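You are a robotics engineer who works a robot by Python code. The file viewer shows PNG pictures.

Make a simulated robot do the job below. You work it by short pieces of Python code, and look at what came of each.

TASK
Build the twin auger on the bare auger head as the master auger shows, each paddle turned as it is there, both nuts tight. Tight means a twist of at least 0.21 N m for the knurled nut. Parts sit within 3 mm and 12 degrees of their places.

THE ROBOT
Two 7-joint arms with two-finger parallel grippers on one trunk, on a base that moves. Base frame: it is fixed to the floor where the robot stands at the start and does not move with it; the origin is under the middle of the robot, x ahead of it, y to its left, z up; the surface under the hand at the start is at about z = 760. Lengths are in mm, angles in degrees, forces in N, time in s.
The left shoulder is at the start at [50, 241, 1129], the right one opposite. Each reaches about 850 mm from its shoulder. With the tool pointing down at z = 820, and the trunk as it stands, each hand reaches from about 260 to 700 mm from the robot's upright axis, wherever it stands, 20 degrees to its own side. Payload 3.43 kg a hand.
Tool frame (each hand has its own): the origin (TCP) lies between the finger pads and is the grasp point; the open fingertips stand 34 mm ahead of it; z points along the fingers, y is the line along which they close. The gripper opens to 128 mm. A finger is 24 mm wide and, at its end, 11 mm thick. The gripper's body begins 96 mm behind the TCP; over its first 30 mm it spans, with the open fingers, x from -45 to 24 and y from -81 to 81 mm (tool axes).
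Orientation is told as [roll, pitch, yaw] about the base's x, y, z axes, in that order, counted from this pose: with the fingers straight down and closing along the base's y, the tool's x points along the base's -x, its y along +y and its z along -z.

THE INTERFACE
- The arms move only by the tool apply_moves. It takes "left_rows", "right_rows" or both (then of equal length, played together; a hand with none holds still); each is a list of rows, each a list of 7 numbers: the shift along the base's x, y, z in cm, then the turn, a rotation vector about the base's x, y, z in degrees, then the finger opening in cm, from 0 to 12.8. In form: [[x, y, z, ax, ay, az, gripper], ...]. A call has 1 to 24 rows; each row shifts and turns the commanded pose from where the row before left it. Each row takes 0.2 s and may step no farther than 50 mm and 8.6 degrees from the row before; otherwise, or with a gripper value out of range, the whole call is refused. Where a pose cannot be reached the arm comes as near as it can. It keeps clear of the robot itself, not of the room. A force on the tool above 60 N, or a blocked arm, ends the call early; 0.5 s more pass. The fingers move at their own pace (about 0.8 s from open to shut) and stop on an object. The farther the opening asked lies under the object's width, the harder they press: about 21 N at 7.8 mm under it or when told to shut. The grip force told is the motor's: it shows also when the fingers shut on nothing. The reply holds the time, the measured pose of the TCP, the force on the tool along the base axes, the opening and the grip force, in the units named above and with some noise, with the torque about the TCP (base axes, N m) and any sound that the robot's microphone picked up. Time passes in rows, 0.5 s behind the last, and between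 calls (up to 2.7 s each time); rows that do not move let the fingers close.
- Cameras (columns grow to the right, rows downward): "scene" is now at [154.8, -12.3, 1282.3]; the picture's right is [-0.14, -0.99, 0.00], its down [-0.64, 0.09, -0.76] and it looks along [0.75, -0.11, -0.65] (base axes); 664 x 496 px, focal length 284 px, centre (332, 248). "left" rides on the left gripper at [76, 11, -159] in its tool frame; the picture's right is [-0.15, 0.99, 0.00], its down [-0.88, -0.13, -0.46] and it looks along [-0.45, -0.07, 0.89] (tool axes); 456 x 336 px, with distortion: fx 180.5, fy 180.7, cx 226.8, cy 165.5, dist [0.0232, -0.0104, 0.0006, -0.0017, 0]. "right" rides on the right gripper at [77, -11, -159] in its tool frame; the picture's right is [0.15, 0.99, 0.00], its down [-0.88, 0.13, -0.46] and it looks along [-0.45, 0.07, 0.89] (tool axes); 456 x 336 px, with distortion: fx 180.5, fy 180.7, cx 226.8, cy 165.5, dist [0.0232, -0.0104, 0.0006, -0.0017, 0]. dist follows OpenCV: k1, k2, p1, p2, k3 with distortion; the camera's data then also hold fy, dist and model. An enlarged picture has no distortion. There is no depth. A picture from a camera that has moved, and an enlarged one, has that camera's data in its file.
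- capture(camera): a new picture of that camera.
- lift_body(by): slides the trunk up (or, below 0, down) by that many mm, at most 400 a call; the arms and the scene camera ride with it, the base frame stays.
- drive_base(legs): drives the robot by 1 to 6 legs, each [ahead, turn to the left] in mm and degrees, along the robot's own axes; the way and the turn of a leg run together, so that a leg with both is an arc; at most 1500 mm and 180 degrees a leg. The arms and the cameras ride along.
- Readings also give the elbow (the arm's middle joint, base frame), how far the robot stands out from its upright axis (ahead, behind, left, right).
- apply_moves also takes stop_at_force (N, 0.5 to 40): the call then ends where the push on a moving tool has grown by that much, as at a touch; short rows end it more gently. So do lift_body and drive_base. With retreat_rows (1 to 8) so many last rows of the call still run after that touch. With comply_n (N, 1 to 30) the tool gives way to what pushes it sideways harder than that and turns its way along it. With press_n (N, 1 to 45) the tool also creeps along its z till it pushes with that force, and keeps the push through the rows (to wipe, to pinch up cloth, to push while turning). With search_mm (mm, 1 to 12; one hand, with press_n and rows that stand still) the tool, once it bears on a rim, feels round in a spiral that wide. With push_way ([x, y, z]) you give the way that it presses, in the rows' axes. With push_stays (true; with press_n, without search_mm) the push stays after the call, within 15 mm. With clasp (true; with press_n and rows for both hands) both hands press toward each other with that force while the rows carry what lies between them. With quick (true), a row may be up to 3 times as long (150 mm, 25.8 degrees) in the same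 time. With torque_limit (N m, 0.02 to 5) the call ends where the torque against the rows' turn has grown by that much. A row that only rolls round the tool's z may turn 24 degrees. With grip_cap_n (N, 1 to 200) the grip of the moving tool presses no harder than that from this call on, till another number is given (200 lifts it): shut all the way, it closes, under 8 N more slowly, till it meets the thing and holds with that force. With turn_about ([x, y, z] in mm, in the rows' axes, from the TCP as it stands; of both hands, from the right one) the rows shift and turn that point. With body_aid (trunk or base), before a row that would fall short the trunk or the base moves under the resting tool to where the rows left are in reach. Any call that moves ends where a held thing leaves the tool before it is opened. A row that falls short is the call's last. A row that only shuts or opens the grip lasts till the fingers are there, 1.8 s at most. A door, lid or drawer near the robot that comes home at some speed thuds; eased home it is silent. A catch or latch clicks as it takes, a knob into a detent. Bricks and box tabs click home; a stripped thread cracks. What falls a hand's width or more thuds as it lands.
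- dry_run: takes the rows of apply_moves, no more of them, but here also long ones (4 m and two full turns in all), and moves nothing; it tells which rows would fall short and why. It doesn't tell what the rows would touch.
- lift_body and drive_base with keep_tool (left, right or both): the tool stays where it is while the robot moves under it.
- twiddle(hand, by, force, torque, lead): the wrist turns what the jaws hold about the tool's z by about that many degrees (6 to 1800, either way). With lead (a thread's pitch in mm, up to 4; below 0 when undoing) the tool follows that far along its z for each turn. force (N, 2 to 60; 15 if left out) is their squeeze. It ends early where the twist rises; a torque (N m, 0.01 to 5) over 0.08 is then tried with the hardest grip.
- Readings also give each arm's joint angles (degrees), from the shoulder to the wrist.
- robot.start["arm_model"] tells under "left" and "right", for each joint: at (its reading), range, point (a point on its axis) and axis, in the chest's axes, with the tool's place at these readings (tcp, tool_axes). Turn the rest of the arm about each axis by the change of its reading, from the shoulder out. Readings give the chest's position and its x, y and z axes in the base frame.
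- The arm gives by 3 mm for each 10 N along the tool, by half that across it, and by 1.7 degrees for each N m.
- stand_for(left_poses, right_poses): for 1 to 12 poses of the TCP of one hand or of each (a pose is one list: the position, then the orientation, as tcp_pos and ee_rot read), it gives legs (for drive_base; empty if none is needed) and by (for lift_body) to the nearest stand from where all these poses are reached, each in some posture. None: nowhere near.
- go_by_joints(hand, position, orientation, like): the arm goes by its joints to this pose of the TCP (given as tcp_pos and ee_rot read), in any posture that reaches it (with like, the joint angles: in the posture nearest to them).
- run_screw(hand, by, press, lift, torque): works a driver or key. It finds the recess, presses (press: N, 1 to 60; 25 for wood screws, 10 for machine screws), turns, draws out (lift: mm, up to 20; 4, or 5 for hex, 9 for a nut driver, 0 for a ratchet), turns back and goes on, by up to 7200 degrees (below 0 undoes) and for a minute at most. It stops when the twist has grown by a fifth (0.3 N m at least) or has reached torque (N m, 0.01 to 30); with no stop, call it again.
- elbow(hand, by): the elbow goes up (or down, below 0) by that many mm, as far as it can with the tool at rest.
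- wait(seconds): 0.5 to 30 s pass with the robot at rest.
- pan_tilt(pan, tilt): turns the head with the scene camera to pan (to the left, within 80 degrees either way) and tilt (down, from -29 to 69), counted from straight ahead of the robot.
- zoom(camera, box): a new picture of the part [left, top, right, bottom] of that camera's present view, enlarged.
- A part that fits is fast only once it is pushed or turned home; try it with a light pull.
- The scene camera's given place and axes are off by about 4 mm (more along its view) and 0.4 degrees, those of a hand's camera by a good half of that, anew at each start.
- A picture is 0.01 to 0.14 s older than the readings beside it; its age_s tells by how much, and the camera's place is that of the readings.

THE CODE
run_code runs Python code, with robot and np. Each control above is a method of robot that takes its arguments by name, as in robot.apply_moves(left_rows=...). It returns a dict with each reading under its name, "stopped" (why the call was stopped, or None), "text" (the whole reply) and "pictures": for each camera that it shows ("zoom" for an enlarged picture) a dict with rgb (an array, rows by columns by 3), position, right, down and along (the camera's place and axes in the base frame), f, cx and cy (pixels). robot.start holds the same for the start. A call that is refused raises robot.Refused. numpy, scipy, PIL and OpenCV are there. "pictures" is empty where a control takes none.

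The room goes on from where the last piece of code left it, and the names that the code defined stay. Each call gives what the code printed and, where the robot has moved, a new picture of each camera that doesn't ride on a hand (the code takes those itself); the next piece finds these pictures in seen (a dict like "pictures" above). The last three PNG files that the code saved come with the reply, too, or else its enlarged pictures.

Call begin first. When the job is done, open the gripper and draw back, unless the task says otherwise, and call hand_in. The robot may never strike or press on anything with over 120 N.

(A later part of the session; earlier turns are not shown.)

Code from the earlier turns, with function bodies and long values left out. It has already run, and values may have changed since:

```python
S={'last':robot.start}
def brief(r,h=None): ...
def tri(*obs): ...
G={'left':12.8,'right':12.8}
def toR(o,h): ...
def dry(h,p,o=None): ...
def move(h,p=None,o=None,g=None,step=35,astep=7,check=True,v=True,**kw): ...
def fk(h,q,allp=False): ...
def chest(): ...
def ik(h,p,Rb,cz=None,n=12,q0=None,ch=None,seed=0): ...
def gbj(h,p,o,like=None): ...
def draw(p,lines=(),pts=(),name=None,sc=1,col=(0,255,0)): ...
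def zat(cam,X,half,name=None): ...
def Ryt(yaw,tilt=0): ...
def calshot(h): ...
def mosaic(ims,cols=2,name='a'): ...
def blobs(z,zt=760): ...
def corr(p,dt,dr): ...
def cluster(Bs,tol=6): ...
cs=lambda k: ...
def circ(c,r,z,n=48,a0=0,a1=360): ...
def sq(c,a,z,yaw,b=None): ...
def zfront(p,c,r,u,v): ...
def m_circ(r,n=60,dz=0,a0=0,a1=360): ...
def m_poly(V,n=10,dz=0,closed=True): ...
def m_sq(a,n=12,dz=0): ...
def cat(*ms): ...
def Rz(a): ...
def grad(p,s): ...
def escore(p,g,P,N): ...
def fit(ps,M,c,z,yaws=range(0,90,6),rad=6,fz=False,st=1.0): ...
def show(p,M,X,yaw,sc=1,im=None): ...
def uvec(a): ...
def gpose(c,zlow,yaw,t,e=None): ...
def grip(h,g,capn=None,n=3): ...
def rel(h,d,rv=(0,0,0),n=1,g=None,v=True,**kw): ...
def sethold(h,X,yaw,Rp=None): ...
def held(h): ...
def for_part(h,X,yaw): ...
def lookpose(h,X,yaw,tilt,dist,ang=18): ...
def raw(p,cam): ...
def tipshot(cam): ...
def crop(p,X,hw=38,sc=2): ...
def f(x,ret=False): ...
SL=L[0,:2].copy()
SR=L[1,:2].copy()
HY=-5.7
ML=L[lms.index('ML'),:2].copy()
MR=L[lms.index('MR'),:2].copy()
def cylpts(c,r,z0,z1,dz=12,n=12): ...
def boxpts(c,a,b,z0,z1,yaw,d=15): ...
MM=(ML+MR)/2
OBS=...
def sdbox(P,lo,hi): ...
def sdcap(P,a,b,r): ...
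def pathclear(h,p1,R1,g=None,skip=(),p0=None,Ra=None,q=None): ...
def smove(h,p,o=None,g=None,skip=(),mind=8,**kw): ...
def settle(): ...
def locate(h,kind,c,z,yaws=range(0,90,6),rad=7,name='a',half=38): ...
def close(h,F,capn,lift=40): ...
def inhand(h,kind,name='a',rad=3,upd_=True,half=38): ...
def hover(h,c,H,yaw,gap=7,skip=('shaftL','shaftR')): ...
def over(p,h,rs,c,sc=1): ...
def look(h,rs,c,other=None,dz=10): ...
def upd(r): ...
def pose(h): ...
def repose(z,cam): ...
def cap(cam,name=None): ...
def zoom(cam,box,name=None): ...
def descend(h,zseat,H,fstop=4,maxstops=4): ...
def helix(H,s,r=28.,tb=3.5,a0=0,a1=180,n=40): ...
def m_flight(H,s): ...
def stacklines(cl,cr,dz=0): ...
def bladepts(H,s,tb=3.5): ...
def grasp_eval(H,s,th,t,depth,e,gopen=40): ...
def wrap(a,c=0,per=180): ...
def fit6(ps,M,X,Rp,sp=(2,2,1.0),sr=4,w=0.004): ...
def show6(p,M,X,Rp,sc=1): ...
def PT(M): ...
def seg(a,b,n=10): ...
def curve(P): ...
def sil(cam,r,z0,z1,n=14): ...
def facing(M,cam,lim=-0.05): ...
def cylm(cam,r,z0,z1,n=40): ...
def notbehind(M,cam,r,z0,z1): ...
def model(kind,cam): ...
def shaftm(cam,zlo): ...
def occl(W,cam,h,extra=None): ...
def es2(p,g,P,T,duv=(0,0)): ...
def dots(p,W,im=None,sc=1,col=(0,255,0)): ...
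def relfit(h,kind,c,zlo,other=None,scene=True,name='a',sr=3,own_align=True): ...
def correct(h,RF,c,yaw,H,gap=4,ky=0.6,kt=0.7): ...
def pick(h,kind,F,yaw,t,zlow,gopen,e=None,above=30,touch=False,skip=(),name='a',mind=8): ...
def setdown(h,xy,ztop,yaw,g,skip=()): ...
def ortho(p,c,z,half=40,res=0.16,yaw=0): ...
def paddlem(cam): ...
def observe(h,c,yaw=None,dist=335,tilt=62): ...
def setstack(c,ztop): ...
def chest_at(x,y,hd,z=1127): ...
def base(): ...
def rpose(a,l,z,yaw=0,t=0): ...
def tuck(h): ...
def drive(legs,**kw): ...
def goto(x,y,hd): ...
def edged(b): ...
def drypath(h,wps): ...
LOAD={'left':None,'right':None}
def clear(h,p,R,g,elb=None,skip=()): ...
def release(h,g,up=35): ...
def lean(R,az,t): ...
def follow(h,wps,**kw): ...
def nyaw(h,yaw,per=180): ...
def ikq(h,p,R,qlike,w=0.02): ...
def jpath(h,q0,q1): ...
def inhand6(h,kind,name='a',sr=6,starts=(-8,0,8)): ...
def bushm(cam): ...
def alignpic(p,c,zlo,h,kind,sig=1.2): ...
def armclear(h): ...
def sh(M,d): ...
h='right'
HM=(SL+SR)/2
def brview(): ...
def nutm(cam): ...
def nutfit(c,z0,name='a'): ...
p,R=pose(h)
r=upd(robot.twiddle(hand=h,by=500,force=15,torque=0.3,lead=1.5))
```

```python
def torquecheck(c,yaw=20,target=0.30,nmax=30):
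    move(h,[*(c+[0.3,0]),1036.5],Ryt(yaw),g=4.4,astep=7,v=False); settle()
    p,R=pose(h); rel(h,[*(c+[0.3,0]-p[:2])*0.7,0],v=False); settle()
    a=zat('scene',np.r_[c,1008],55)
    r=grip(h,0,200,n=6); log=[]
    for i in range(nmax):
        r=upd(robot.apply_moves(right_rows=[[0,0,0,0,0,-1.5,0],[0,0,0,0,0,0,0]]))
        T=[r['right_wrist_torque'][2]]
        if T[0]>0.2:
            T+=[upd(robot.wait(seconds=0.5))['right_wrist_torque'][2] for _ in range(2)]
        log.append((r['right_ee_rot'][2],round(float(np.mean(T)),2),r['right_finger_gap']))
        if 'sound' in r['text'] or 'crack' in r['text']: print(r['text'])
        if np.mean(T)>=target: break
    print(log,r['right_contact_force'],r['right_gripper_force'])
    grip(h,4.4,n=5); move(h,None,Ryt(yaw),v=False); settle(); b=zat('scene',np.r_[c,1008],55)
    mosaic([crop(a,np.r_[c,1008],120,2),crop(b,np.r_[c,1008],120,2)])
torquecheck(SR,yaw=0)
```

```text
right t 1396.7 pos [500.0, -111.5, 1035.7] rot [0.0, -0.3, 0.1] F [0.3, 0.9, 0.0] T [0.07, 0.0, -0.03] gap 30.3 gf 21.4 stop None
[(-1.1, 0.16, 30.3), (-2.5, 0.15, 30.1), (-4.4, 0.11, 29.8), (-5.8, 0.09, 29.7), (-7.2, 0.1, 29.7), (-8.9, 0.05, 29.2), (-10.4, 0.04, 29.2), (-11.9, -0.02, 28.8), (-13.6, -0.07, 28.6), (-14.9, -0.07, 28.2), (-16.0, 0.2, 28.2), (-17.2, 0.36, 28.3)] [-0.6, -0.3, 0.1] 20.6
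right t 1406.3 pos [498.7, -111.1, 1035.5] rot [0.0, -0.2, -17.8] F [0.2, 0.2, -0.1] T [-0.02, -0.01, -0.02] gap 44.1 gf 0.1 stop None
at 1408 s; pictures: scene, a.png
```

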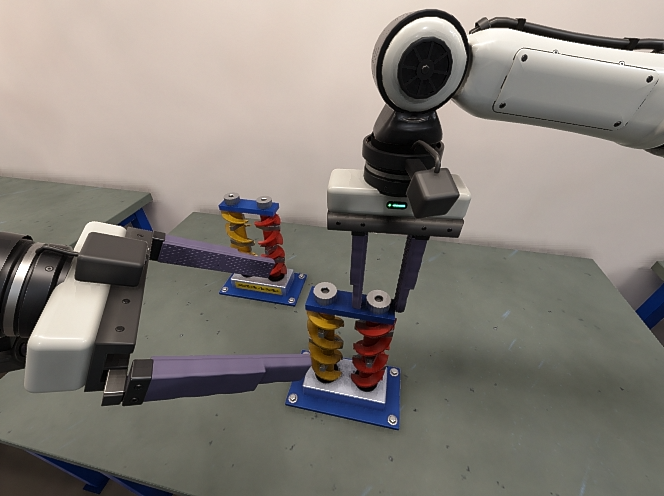

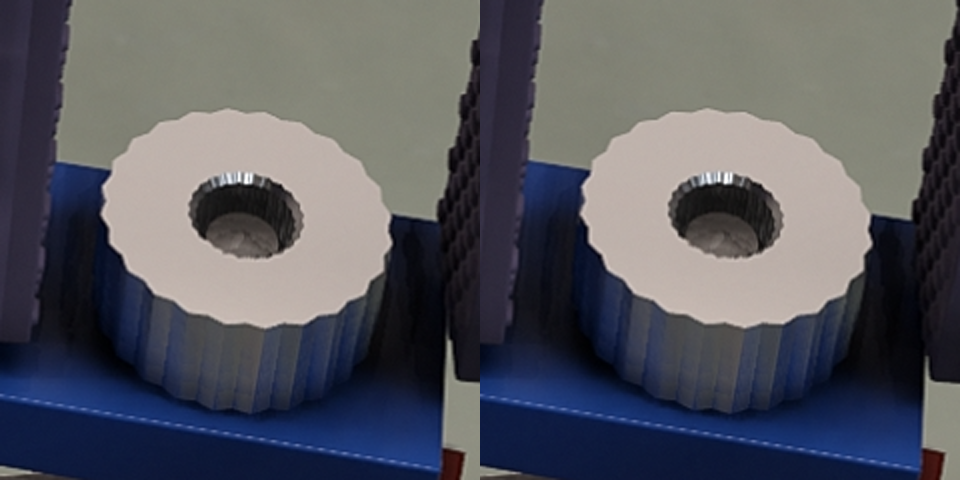

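```python
OBS['nutR']=cylpts(SR,16,998,1013)
rel(h,[0,0,40],n=5,v=False)
observe('left',SL,yaw=-62,dist=345,tilt=60)
smove(h,[*SL,1076],Ryt(5)); settle()
r=move(h,[*(SL+[0.3,0]),1040],Ryt(5),step=6,stop_at_force=4); assert not r['stopped']
torquecheck(SL,yaw=5,nmax=36)
```

```text
left t 1410.3 pos [421.3, 95.8, 1077.1] rot [0.2, -60.0, -62.3] F [0.5, -0.4, 0.4] T [0.0, 0.02, 0.01] gap 127.5 gf 0.0 stop None
   minclear ('bridge', (64, 'tip')) q [-51.5, 110.2, 59.4, 128.0, 143.0, -36.5, -47.3]
right t 1411.3 pos [507.6, -39.8, 1076.7] rot [-0.1, 0.2, 5.2] F [-0.6, 0.7, 0.0] T [0.02, 0.03, -0.01] gap 44.1 gf 0.1 stop None
   minclear ('nutL', (29, 'tip')) q [112.7, 22.7, -86.3, 94.4, 112.3, -100.5, 87.5]
right t 1413.7 pos [506.8, -40.6, 1039.4] rot [0.1, 0.1, 5.1] F [-0.4, 0.6, -0.1] T [-0.01, 0.01, 0.02] gap 44.1 gf 0.0 stop None
right t 1417.6 pos [508.1, -39.8, 1037.1] rot [-0.1, 0.1, 4.7] F [-0.5, -0.2, 1.0] T [0.0, -0.03, 0.01] gap 29.7 gf 21.1 stop None
[(3.6, 0.16, 29.7), (2.5, 0.29, 29.8), (0.8, 0.28, 30.0), (-0.7, 0.24, 30.1), (-2.3, 0.22, 30.2), (-3.7, 0.22, 30.6), (-5.2, 0.19, 30.5), (-6.9, 0.21, 30.5), (-8.1, 0.15, 30.2), (-10.0, 0.19, 30.1), (-11.2, 0.13, 30.0), (-13.1, 0.14, 30.0), (-14.5, 0.12, 30.0), (-16.1, 0.11, 29.9), (-17.5, 0.09, 29.9), (-19.0, 0.01, 29.7), (-20.5, 0.06, 29.7), (-21.9, 0.05, 29.2), (-23.5, -0.01, 28.9), (-25.1, -0.06, 28.6), (-26.7, -0.06, 28.6), (-27.9, 0.19, 28.5), (-29.0, 0.29, 28.5), (-30.2, 0.37, 28.4)] [-0.3, 0.0, 0.6] 17.4
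right t 1440.6 pos [506.0, -39.6, 1037.6] rot [0.1, 0.1, -31.4] F [0.2, 0.6, -0.2] T [-0.01, 0.02, 0.01] gap 44.3 gf 0.1 stop None
at 1443 s; pictures: scene, a.png
```

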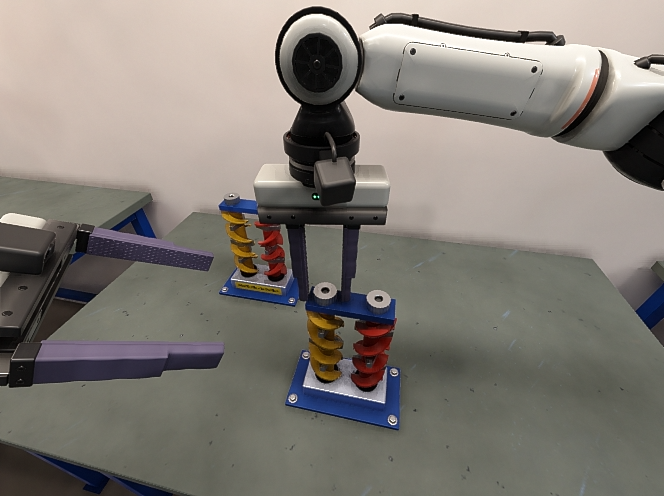

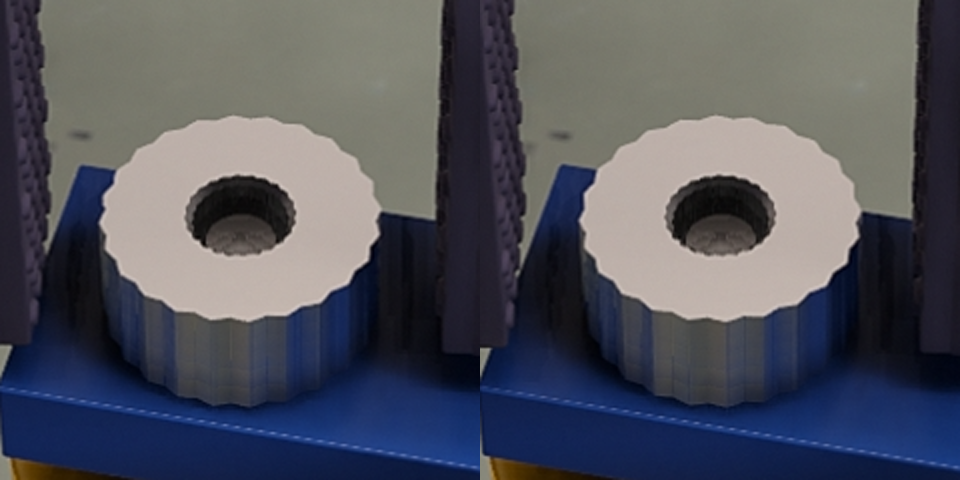

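```python
rel(h,[0,0,50],n=6,v=False)
smove(h,[520,-250,1100],Ryt(20,15),g=12.8)
smove(h,[480,-420,1100],Ryt(10,20))
smove('left',[400,260,1110],Ryt(-30,30))
drive([[0,-24]]); drive([[-130,0]])
print(pose('left')[0],pose('right')[0])
```

```text
right t 1446.1 pos [519.8, -248.6, 1100.5] rot [0.3, -15.0, 20.2] F [0.4, 0.4, -0.2] T [0.0, 0.02, 0.0] gap 127.6 gf 0.1 stop None
   minclear ('nutR', (40, 'tip')) q [116.2, 65.9, -77.2, 124.7, 107.7, -105.3, 60.0]
right t 1447.7 pos [481.3, -422.5, 1100.1] rot [0.0, -20.1, 10.2] F [0.6, 0.5, 1.3] T [0.02, 0.03, 0.01] gap 127.6 gf 0.0 stop None
   minclear ('nutR', (73, 'tip')) q [118.7, 100.4, -68.5, 131.6, 107.5, -114.7, 41.7]
left t 1449.6 pos [400.1, 261.7, 1109.8] rot [-0.1, -30.2, -29.8] F [0.3, 1.1, 0.1] T [0.04, -0.02, 0.02] gap 127.5 gf 0.0 stop None
   minclear ('bridge', (130, 'tip')) q [-22.5, 109.0, 49.5, 118.5, 121.0, -72.8, -4.9]
[91.2, -107.7, -5.1] None [92.4, -108.3, 1137.3] []
[-41.0, -98.0, -5.4] None [-42.1, -95.1, 1137.5] []
[ 389.46  118.66 1111.  ] [ 189.81 -537.67 1101.03]
at 1452 s; pictures: scene
```

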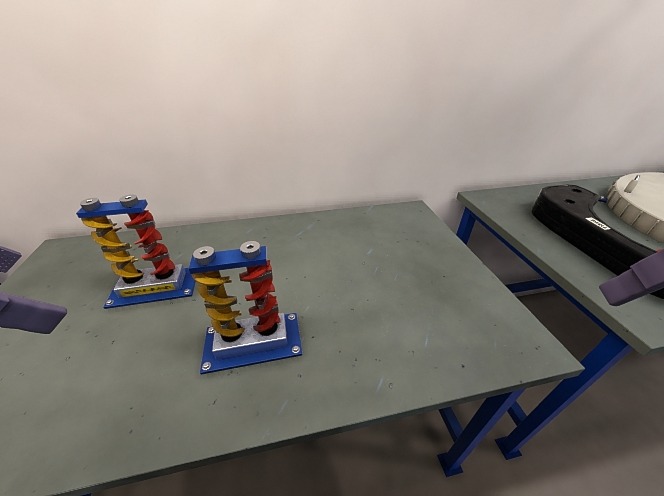

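```python
smove('left',[330,240,1110],Ryt(-30,20))
r=upd(robot.lift_body(by=-220)); upd(robot.pan_tilt(pan=10,tilt=15)); settle()
def lv(c1,c2):
    Ls=stacklines(c1,c2,-0.5)
    for c_ in (c1,c2): Ls+=[(circ(c_,15.4,1012.3),(255,0,255)),(circ(c_,20.3,810.5),(255,0,255))]
    Ls.append((sq((c1+c2)/2,36,997.7,HY,120),(255,0,255))); return Ls
za=zat('scene',[*MM,905],68); zb=zat('scene',[*HM,905],112)
ca=crop(za,[*MM,905],235,1)['rgb']; cb=crop(zb,[*HM,905],235,1)['rgb']
mosaic([ca,cb],name='a'); mosaic([draw(crop(za,[*MM,905],235,1),lv(ML,MR)),draw(crop(zb,[*HM,905],235,1),lv(SL,SR))],name='b')
```

```text
left t 1453.7 pos [333.6, 238.8, 1108.8] rot [-0.1, -20.3, -30.0] F [-0.2, -0.3, -0.4] T [0.0, -0.02, 0.0] gap 127.5 gf 0.0 stop None
   minclear ('bridge', (177, 'tip')) q [-6.2, 91.4, 47.9, 122.1, 110.9, -103.8, 14.1]
at 1459 s; pictures: scene, a.png, b.png
```

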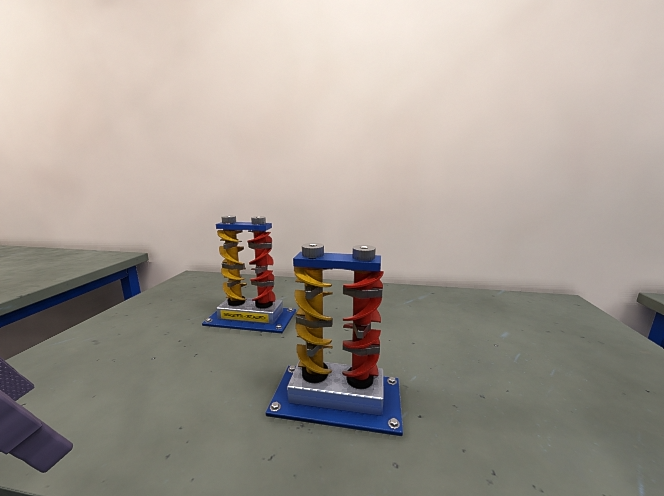

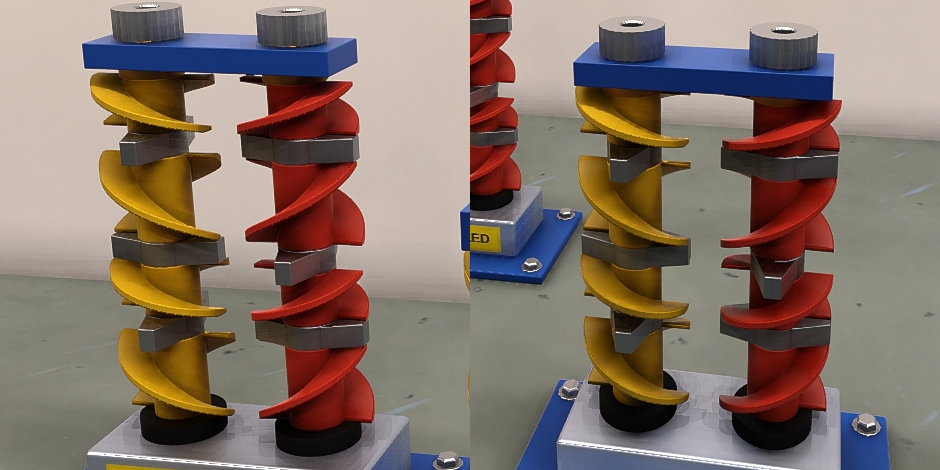

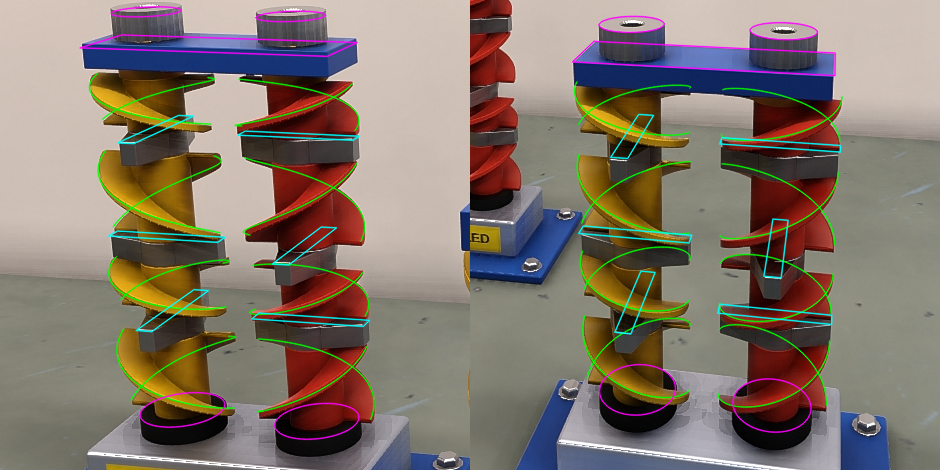

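```python
def lv2(c1,c2):
    Ls=[]
    for c_ in (c1,c2): Ls+=[(circ(c_,15.4,zz,a0=90,a1=270),(255,0,255)) for zz in (1012.3,998.3)]+[(circ(c_,13.1,zz,a0=90,a1=270),(0,255,0)) for zz in (981.6,955.6,943.6)]
    for zz in (997.6,985.6): Ls.append((sq((c1+c2)/2,36,zz,HY,120)[1:3],(0,255,255)))
    return Ls
za=zat('scene',[*MM,985],55); zb=zat('scene',[*HM,985],55)
qa=crop(za,[*MM,985],150,2); sb=za['f']/np.linalg.norm(za['position']-[*MM,985])/(zb['f']/np.linalg.norm(zb['position']-[*HM,985]))
qb=crop(zb,[*HM,985],int(150/sb),2*sb)
mosaic([draw(qa,lv2(ML,MR)),draw(qb,lv2(SL,SR))],name='a'); mosaic([qa,qb],name='b')
```

```text
at 1459 s; pictures: a.png, b.png
```

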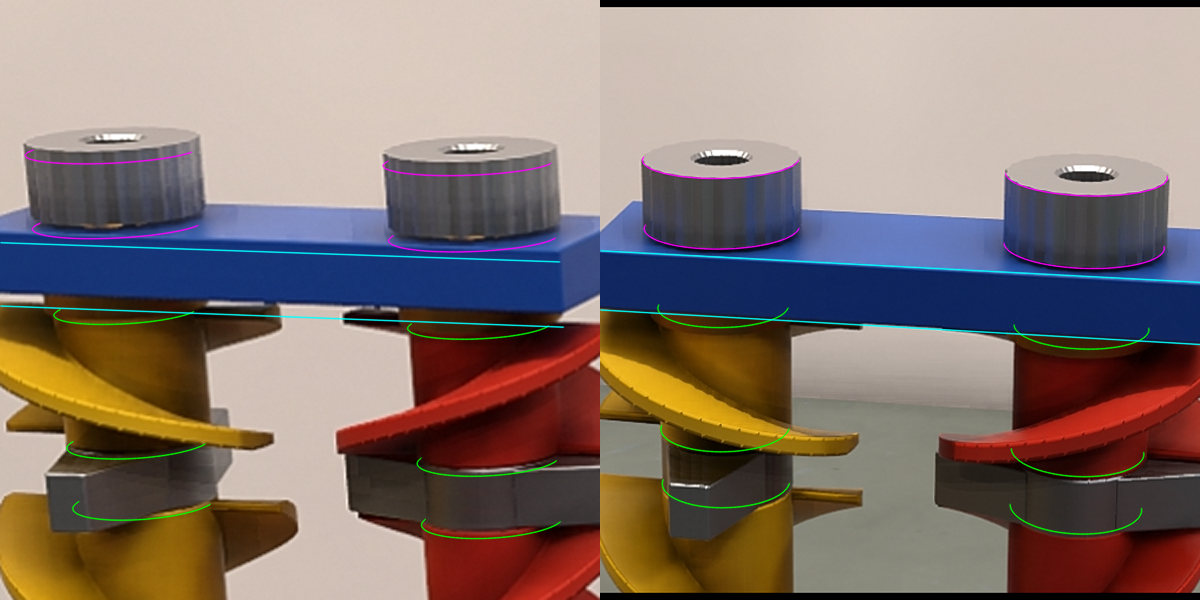

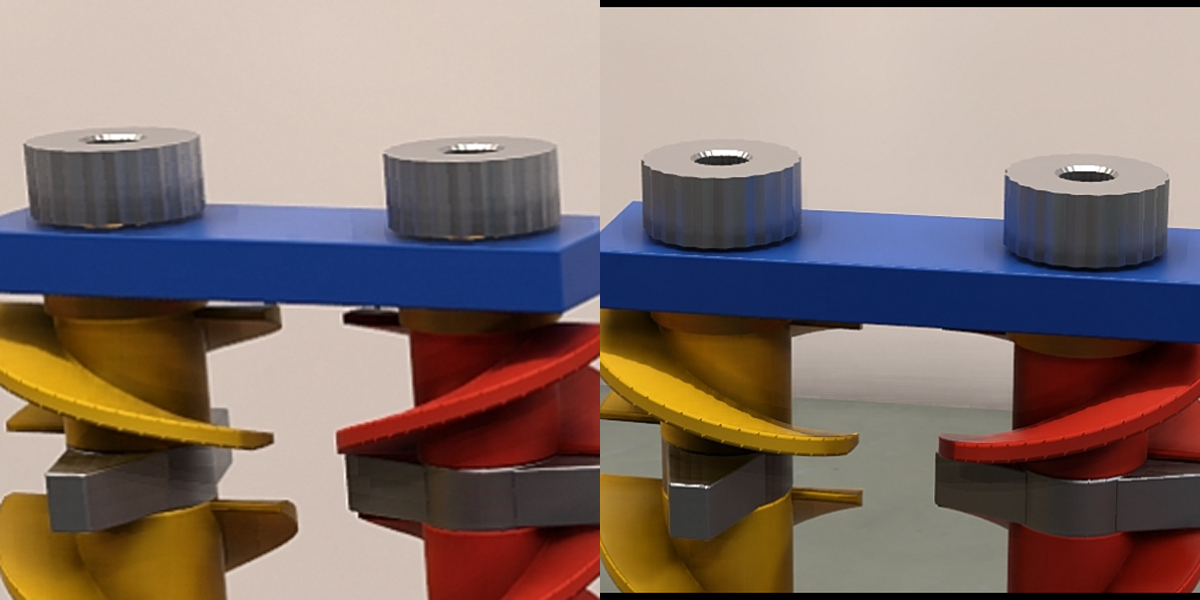

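```python
r=upd(robot.lift_body(by=220)); upd(robot.pan_tilt(pan=8,tilt=35)); r=settle(); brief(r)
zat('scene',[600,20,880],150,'a');
```

```text
left t 1463.7 pos [332.5, 237.5, 1105.9] rot [0.1, -19.7, -30.0] F [-0.1, -0.3, -0.1] T [-0.06, 0.03, -0.01] gap 127.5 gf 0.1 stop None
right t 1463.7 pos [191.9, -537.5, 1100.6] rot [-0.2, -20.0, -13.9] F [-0.5, -0.2, -0.4] T [-0.01, -0.01, -0.02] gap 127.6 gf 0.0 stop None
at 1464 s; pictures: scene, a.png
```

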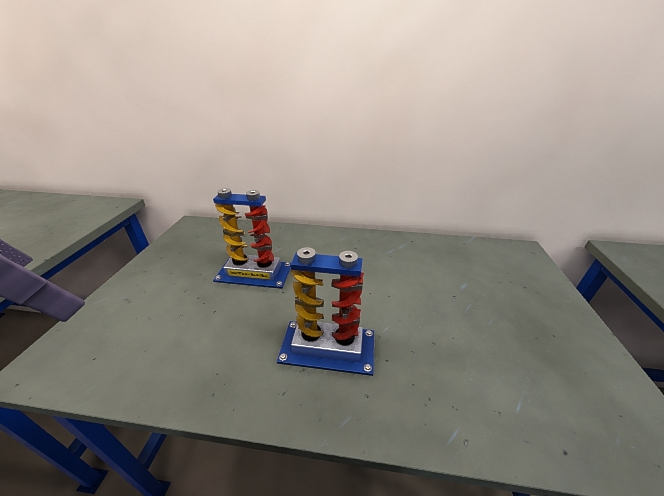

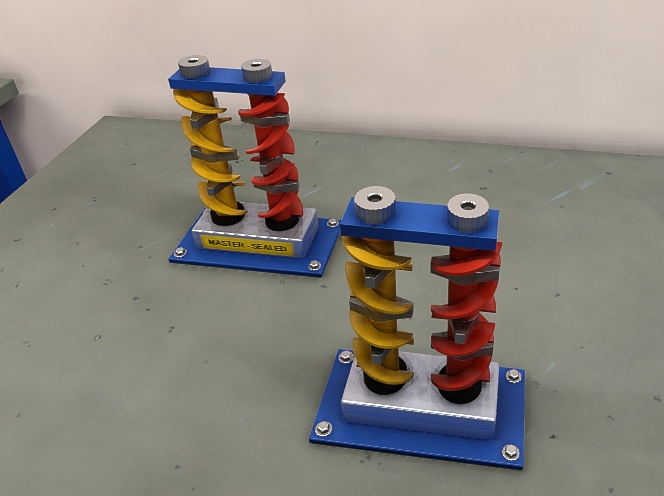

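Request:
hand_in()

```text
Handed in.
```

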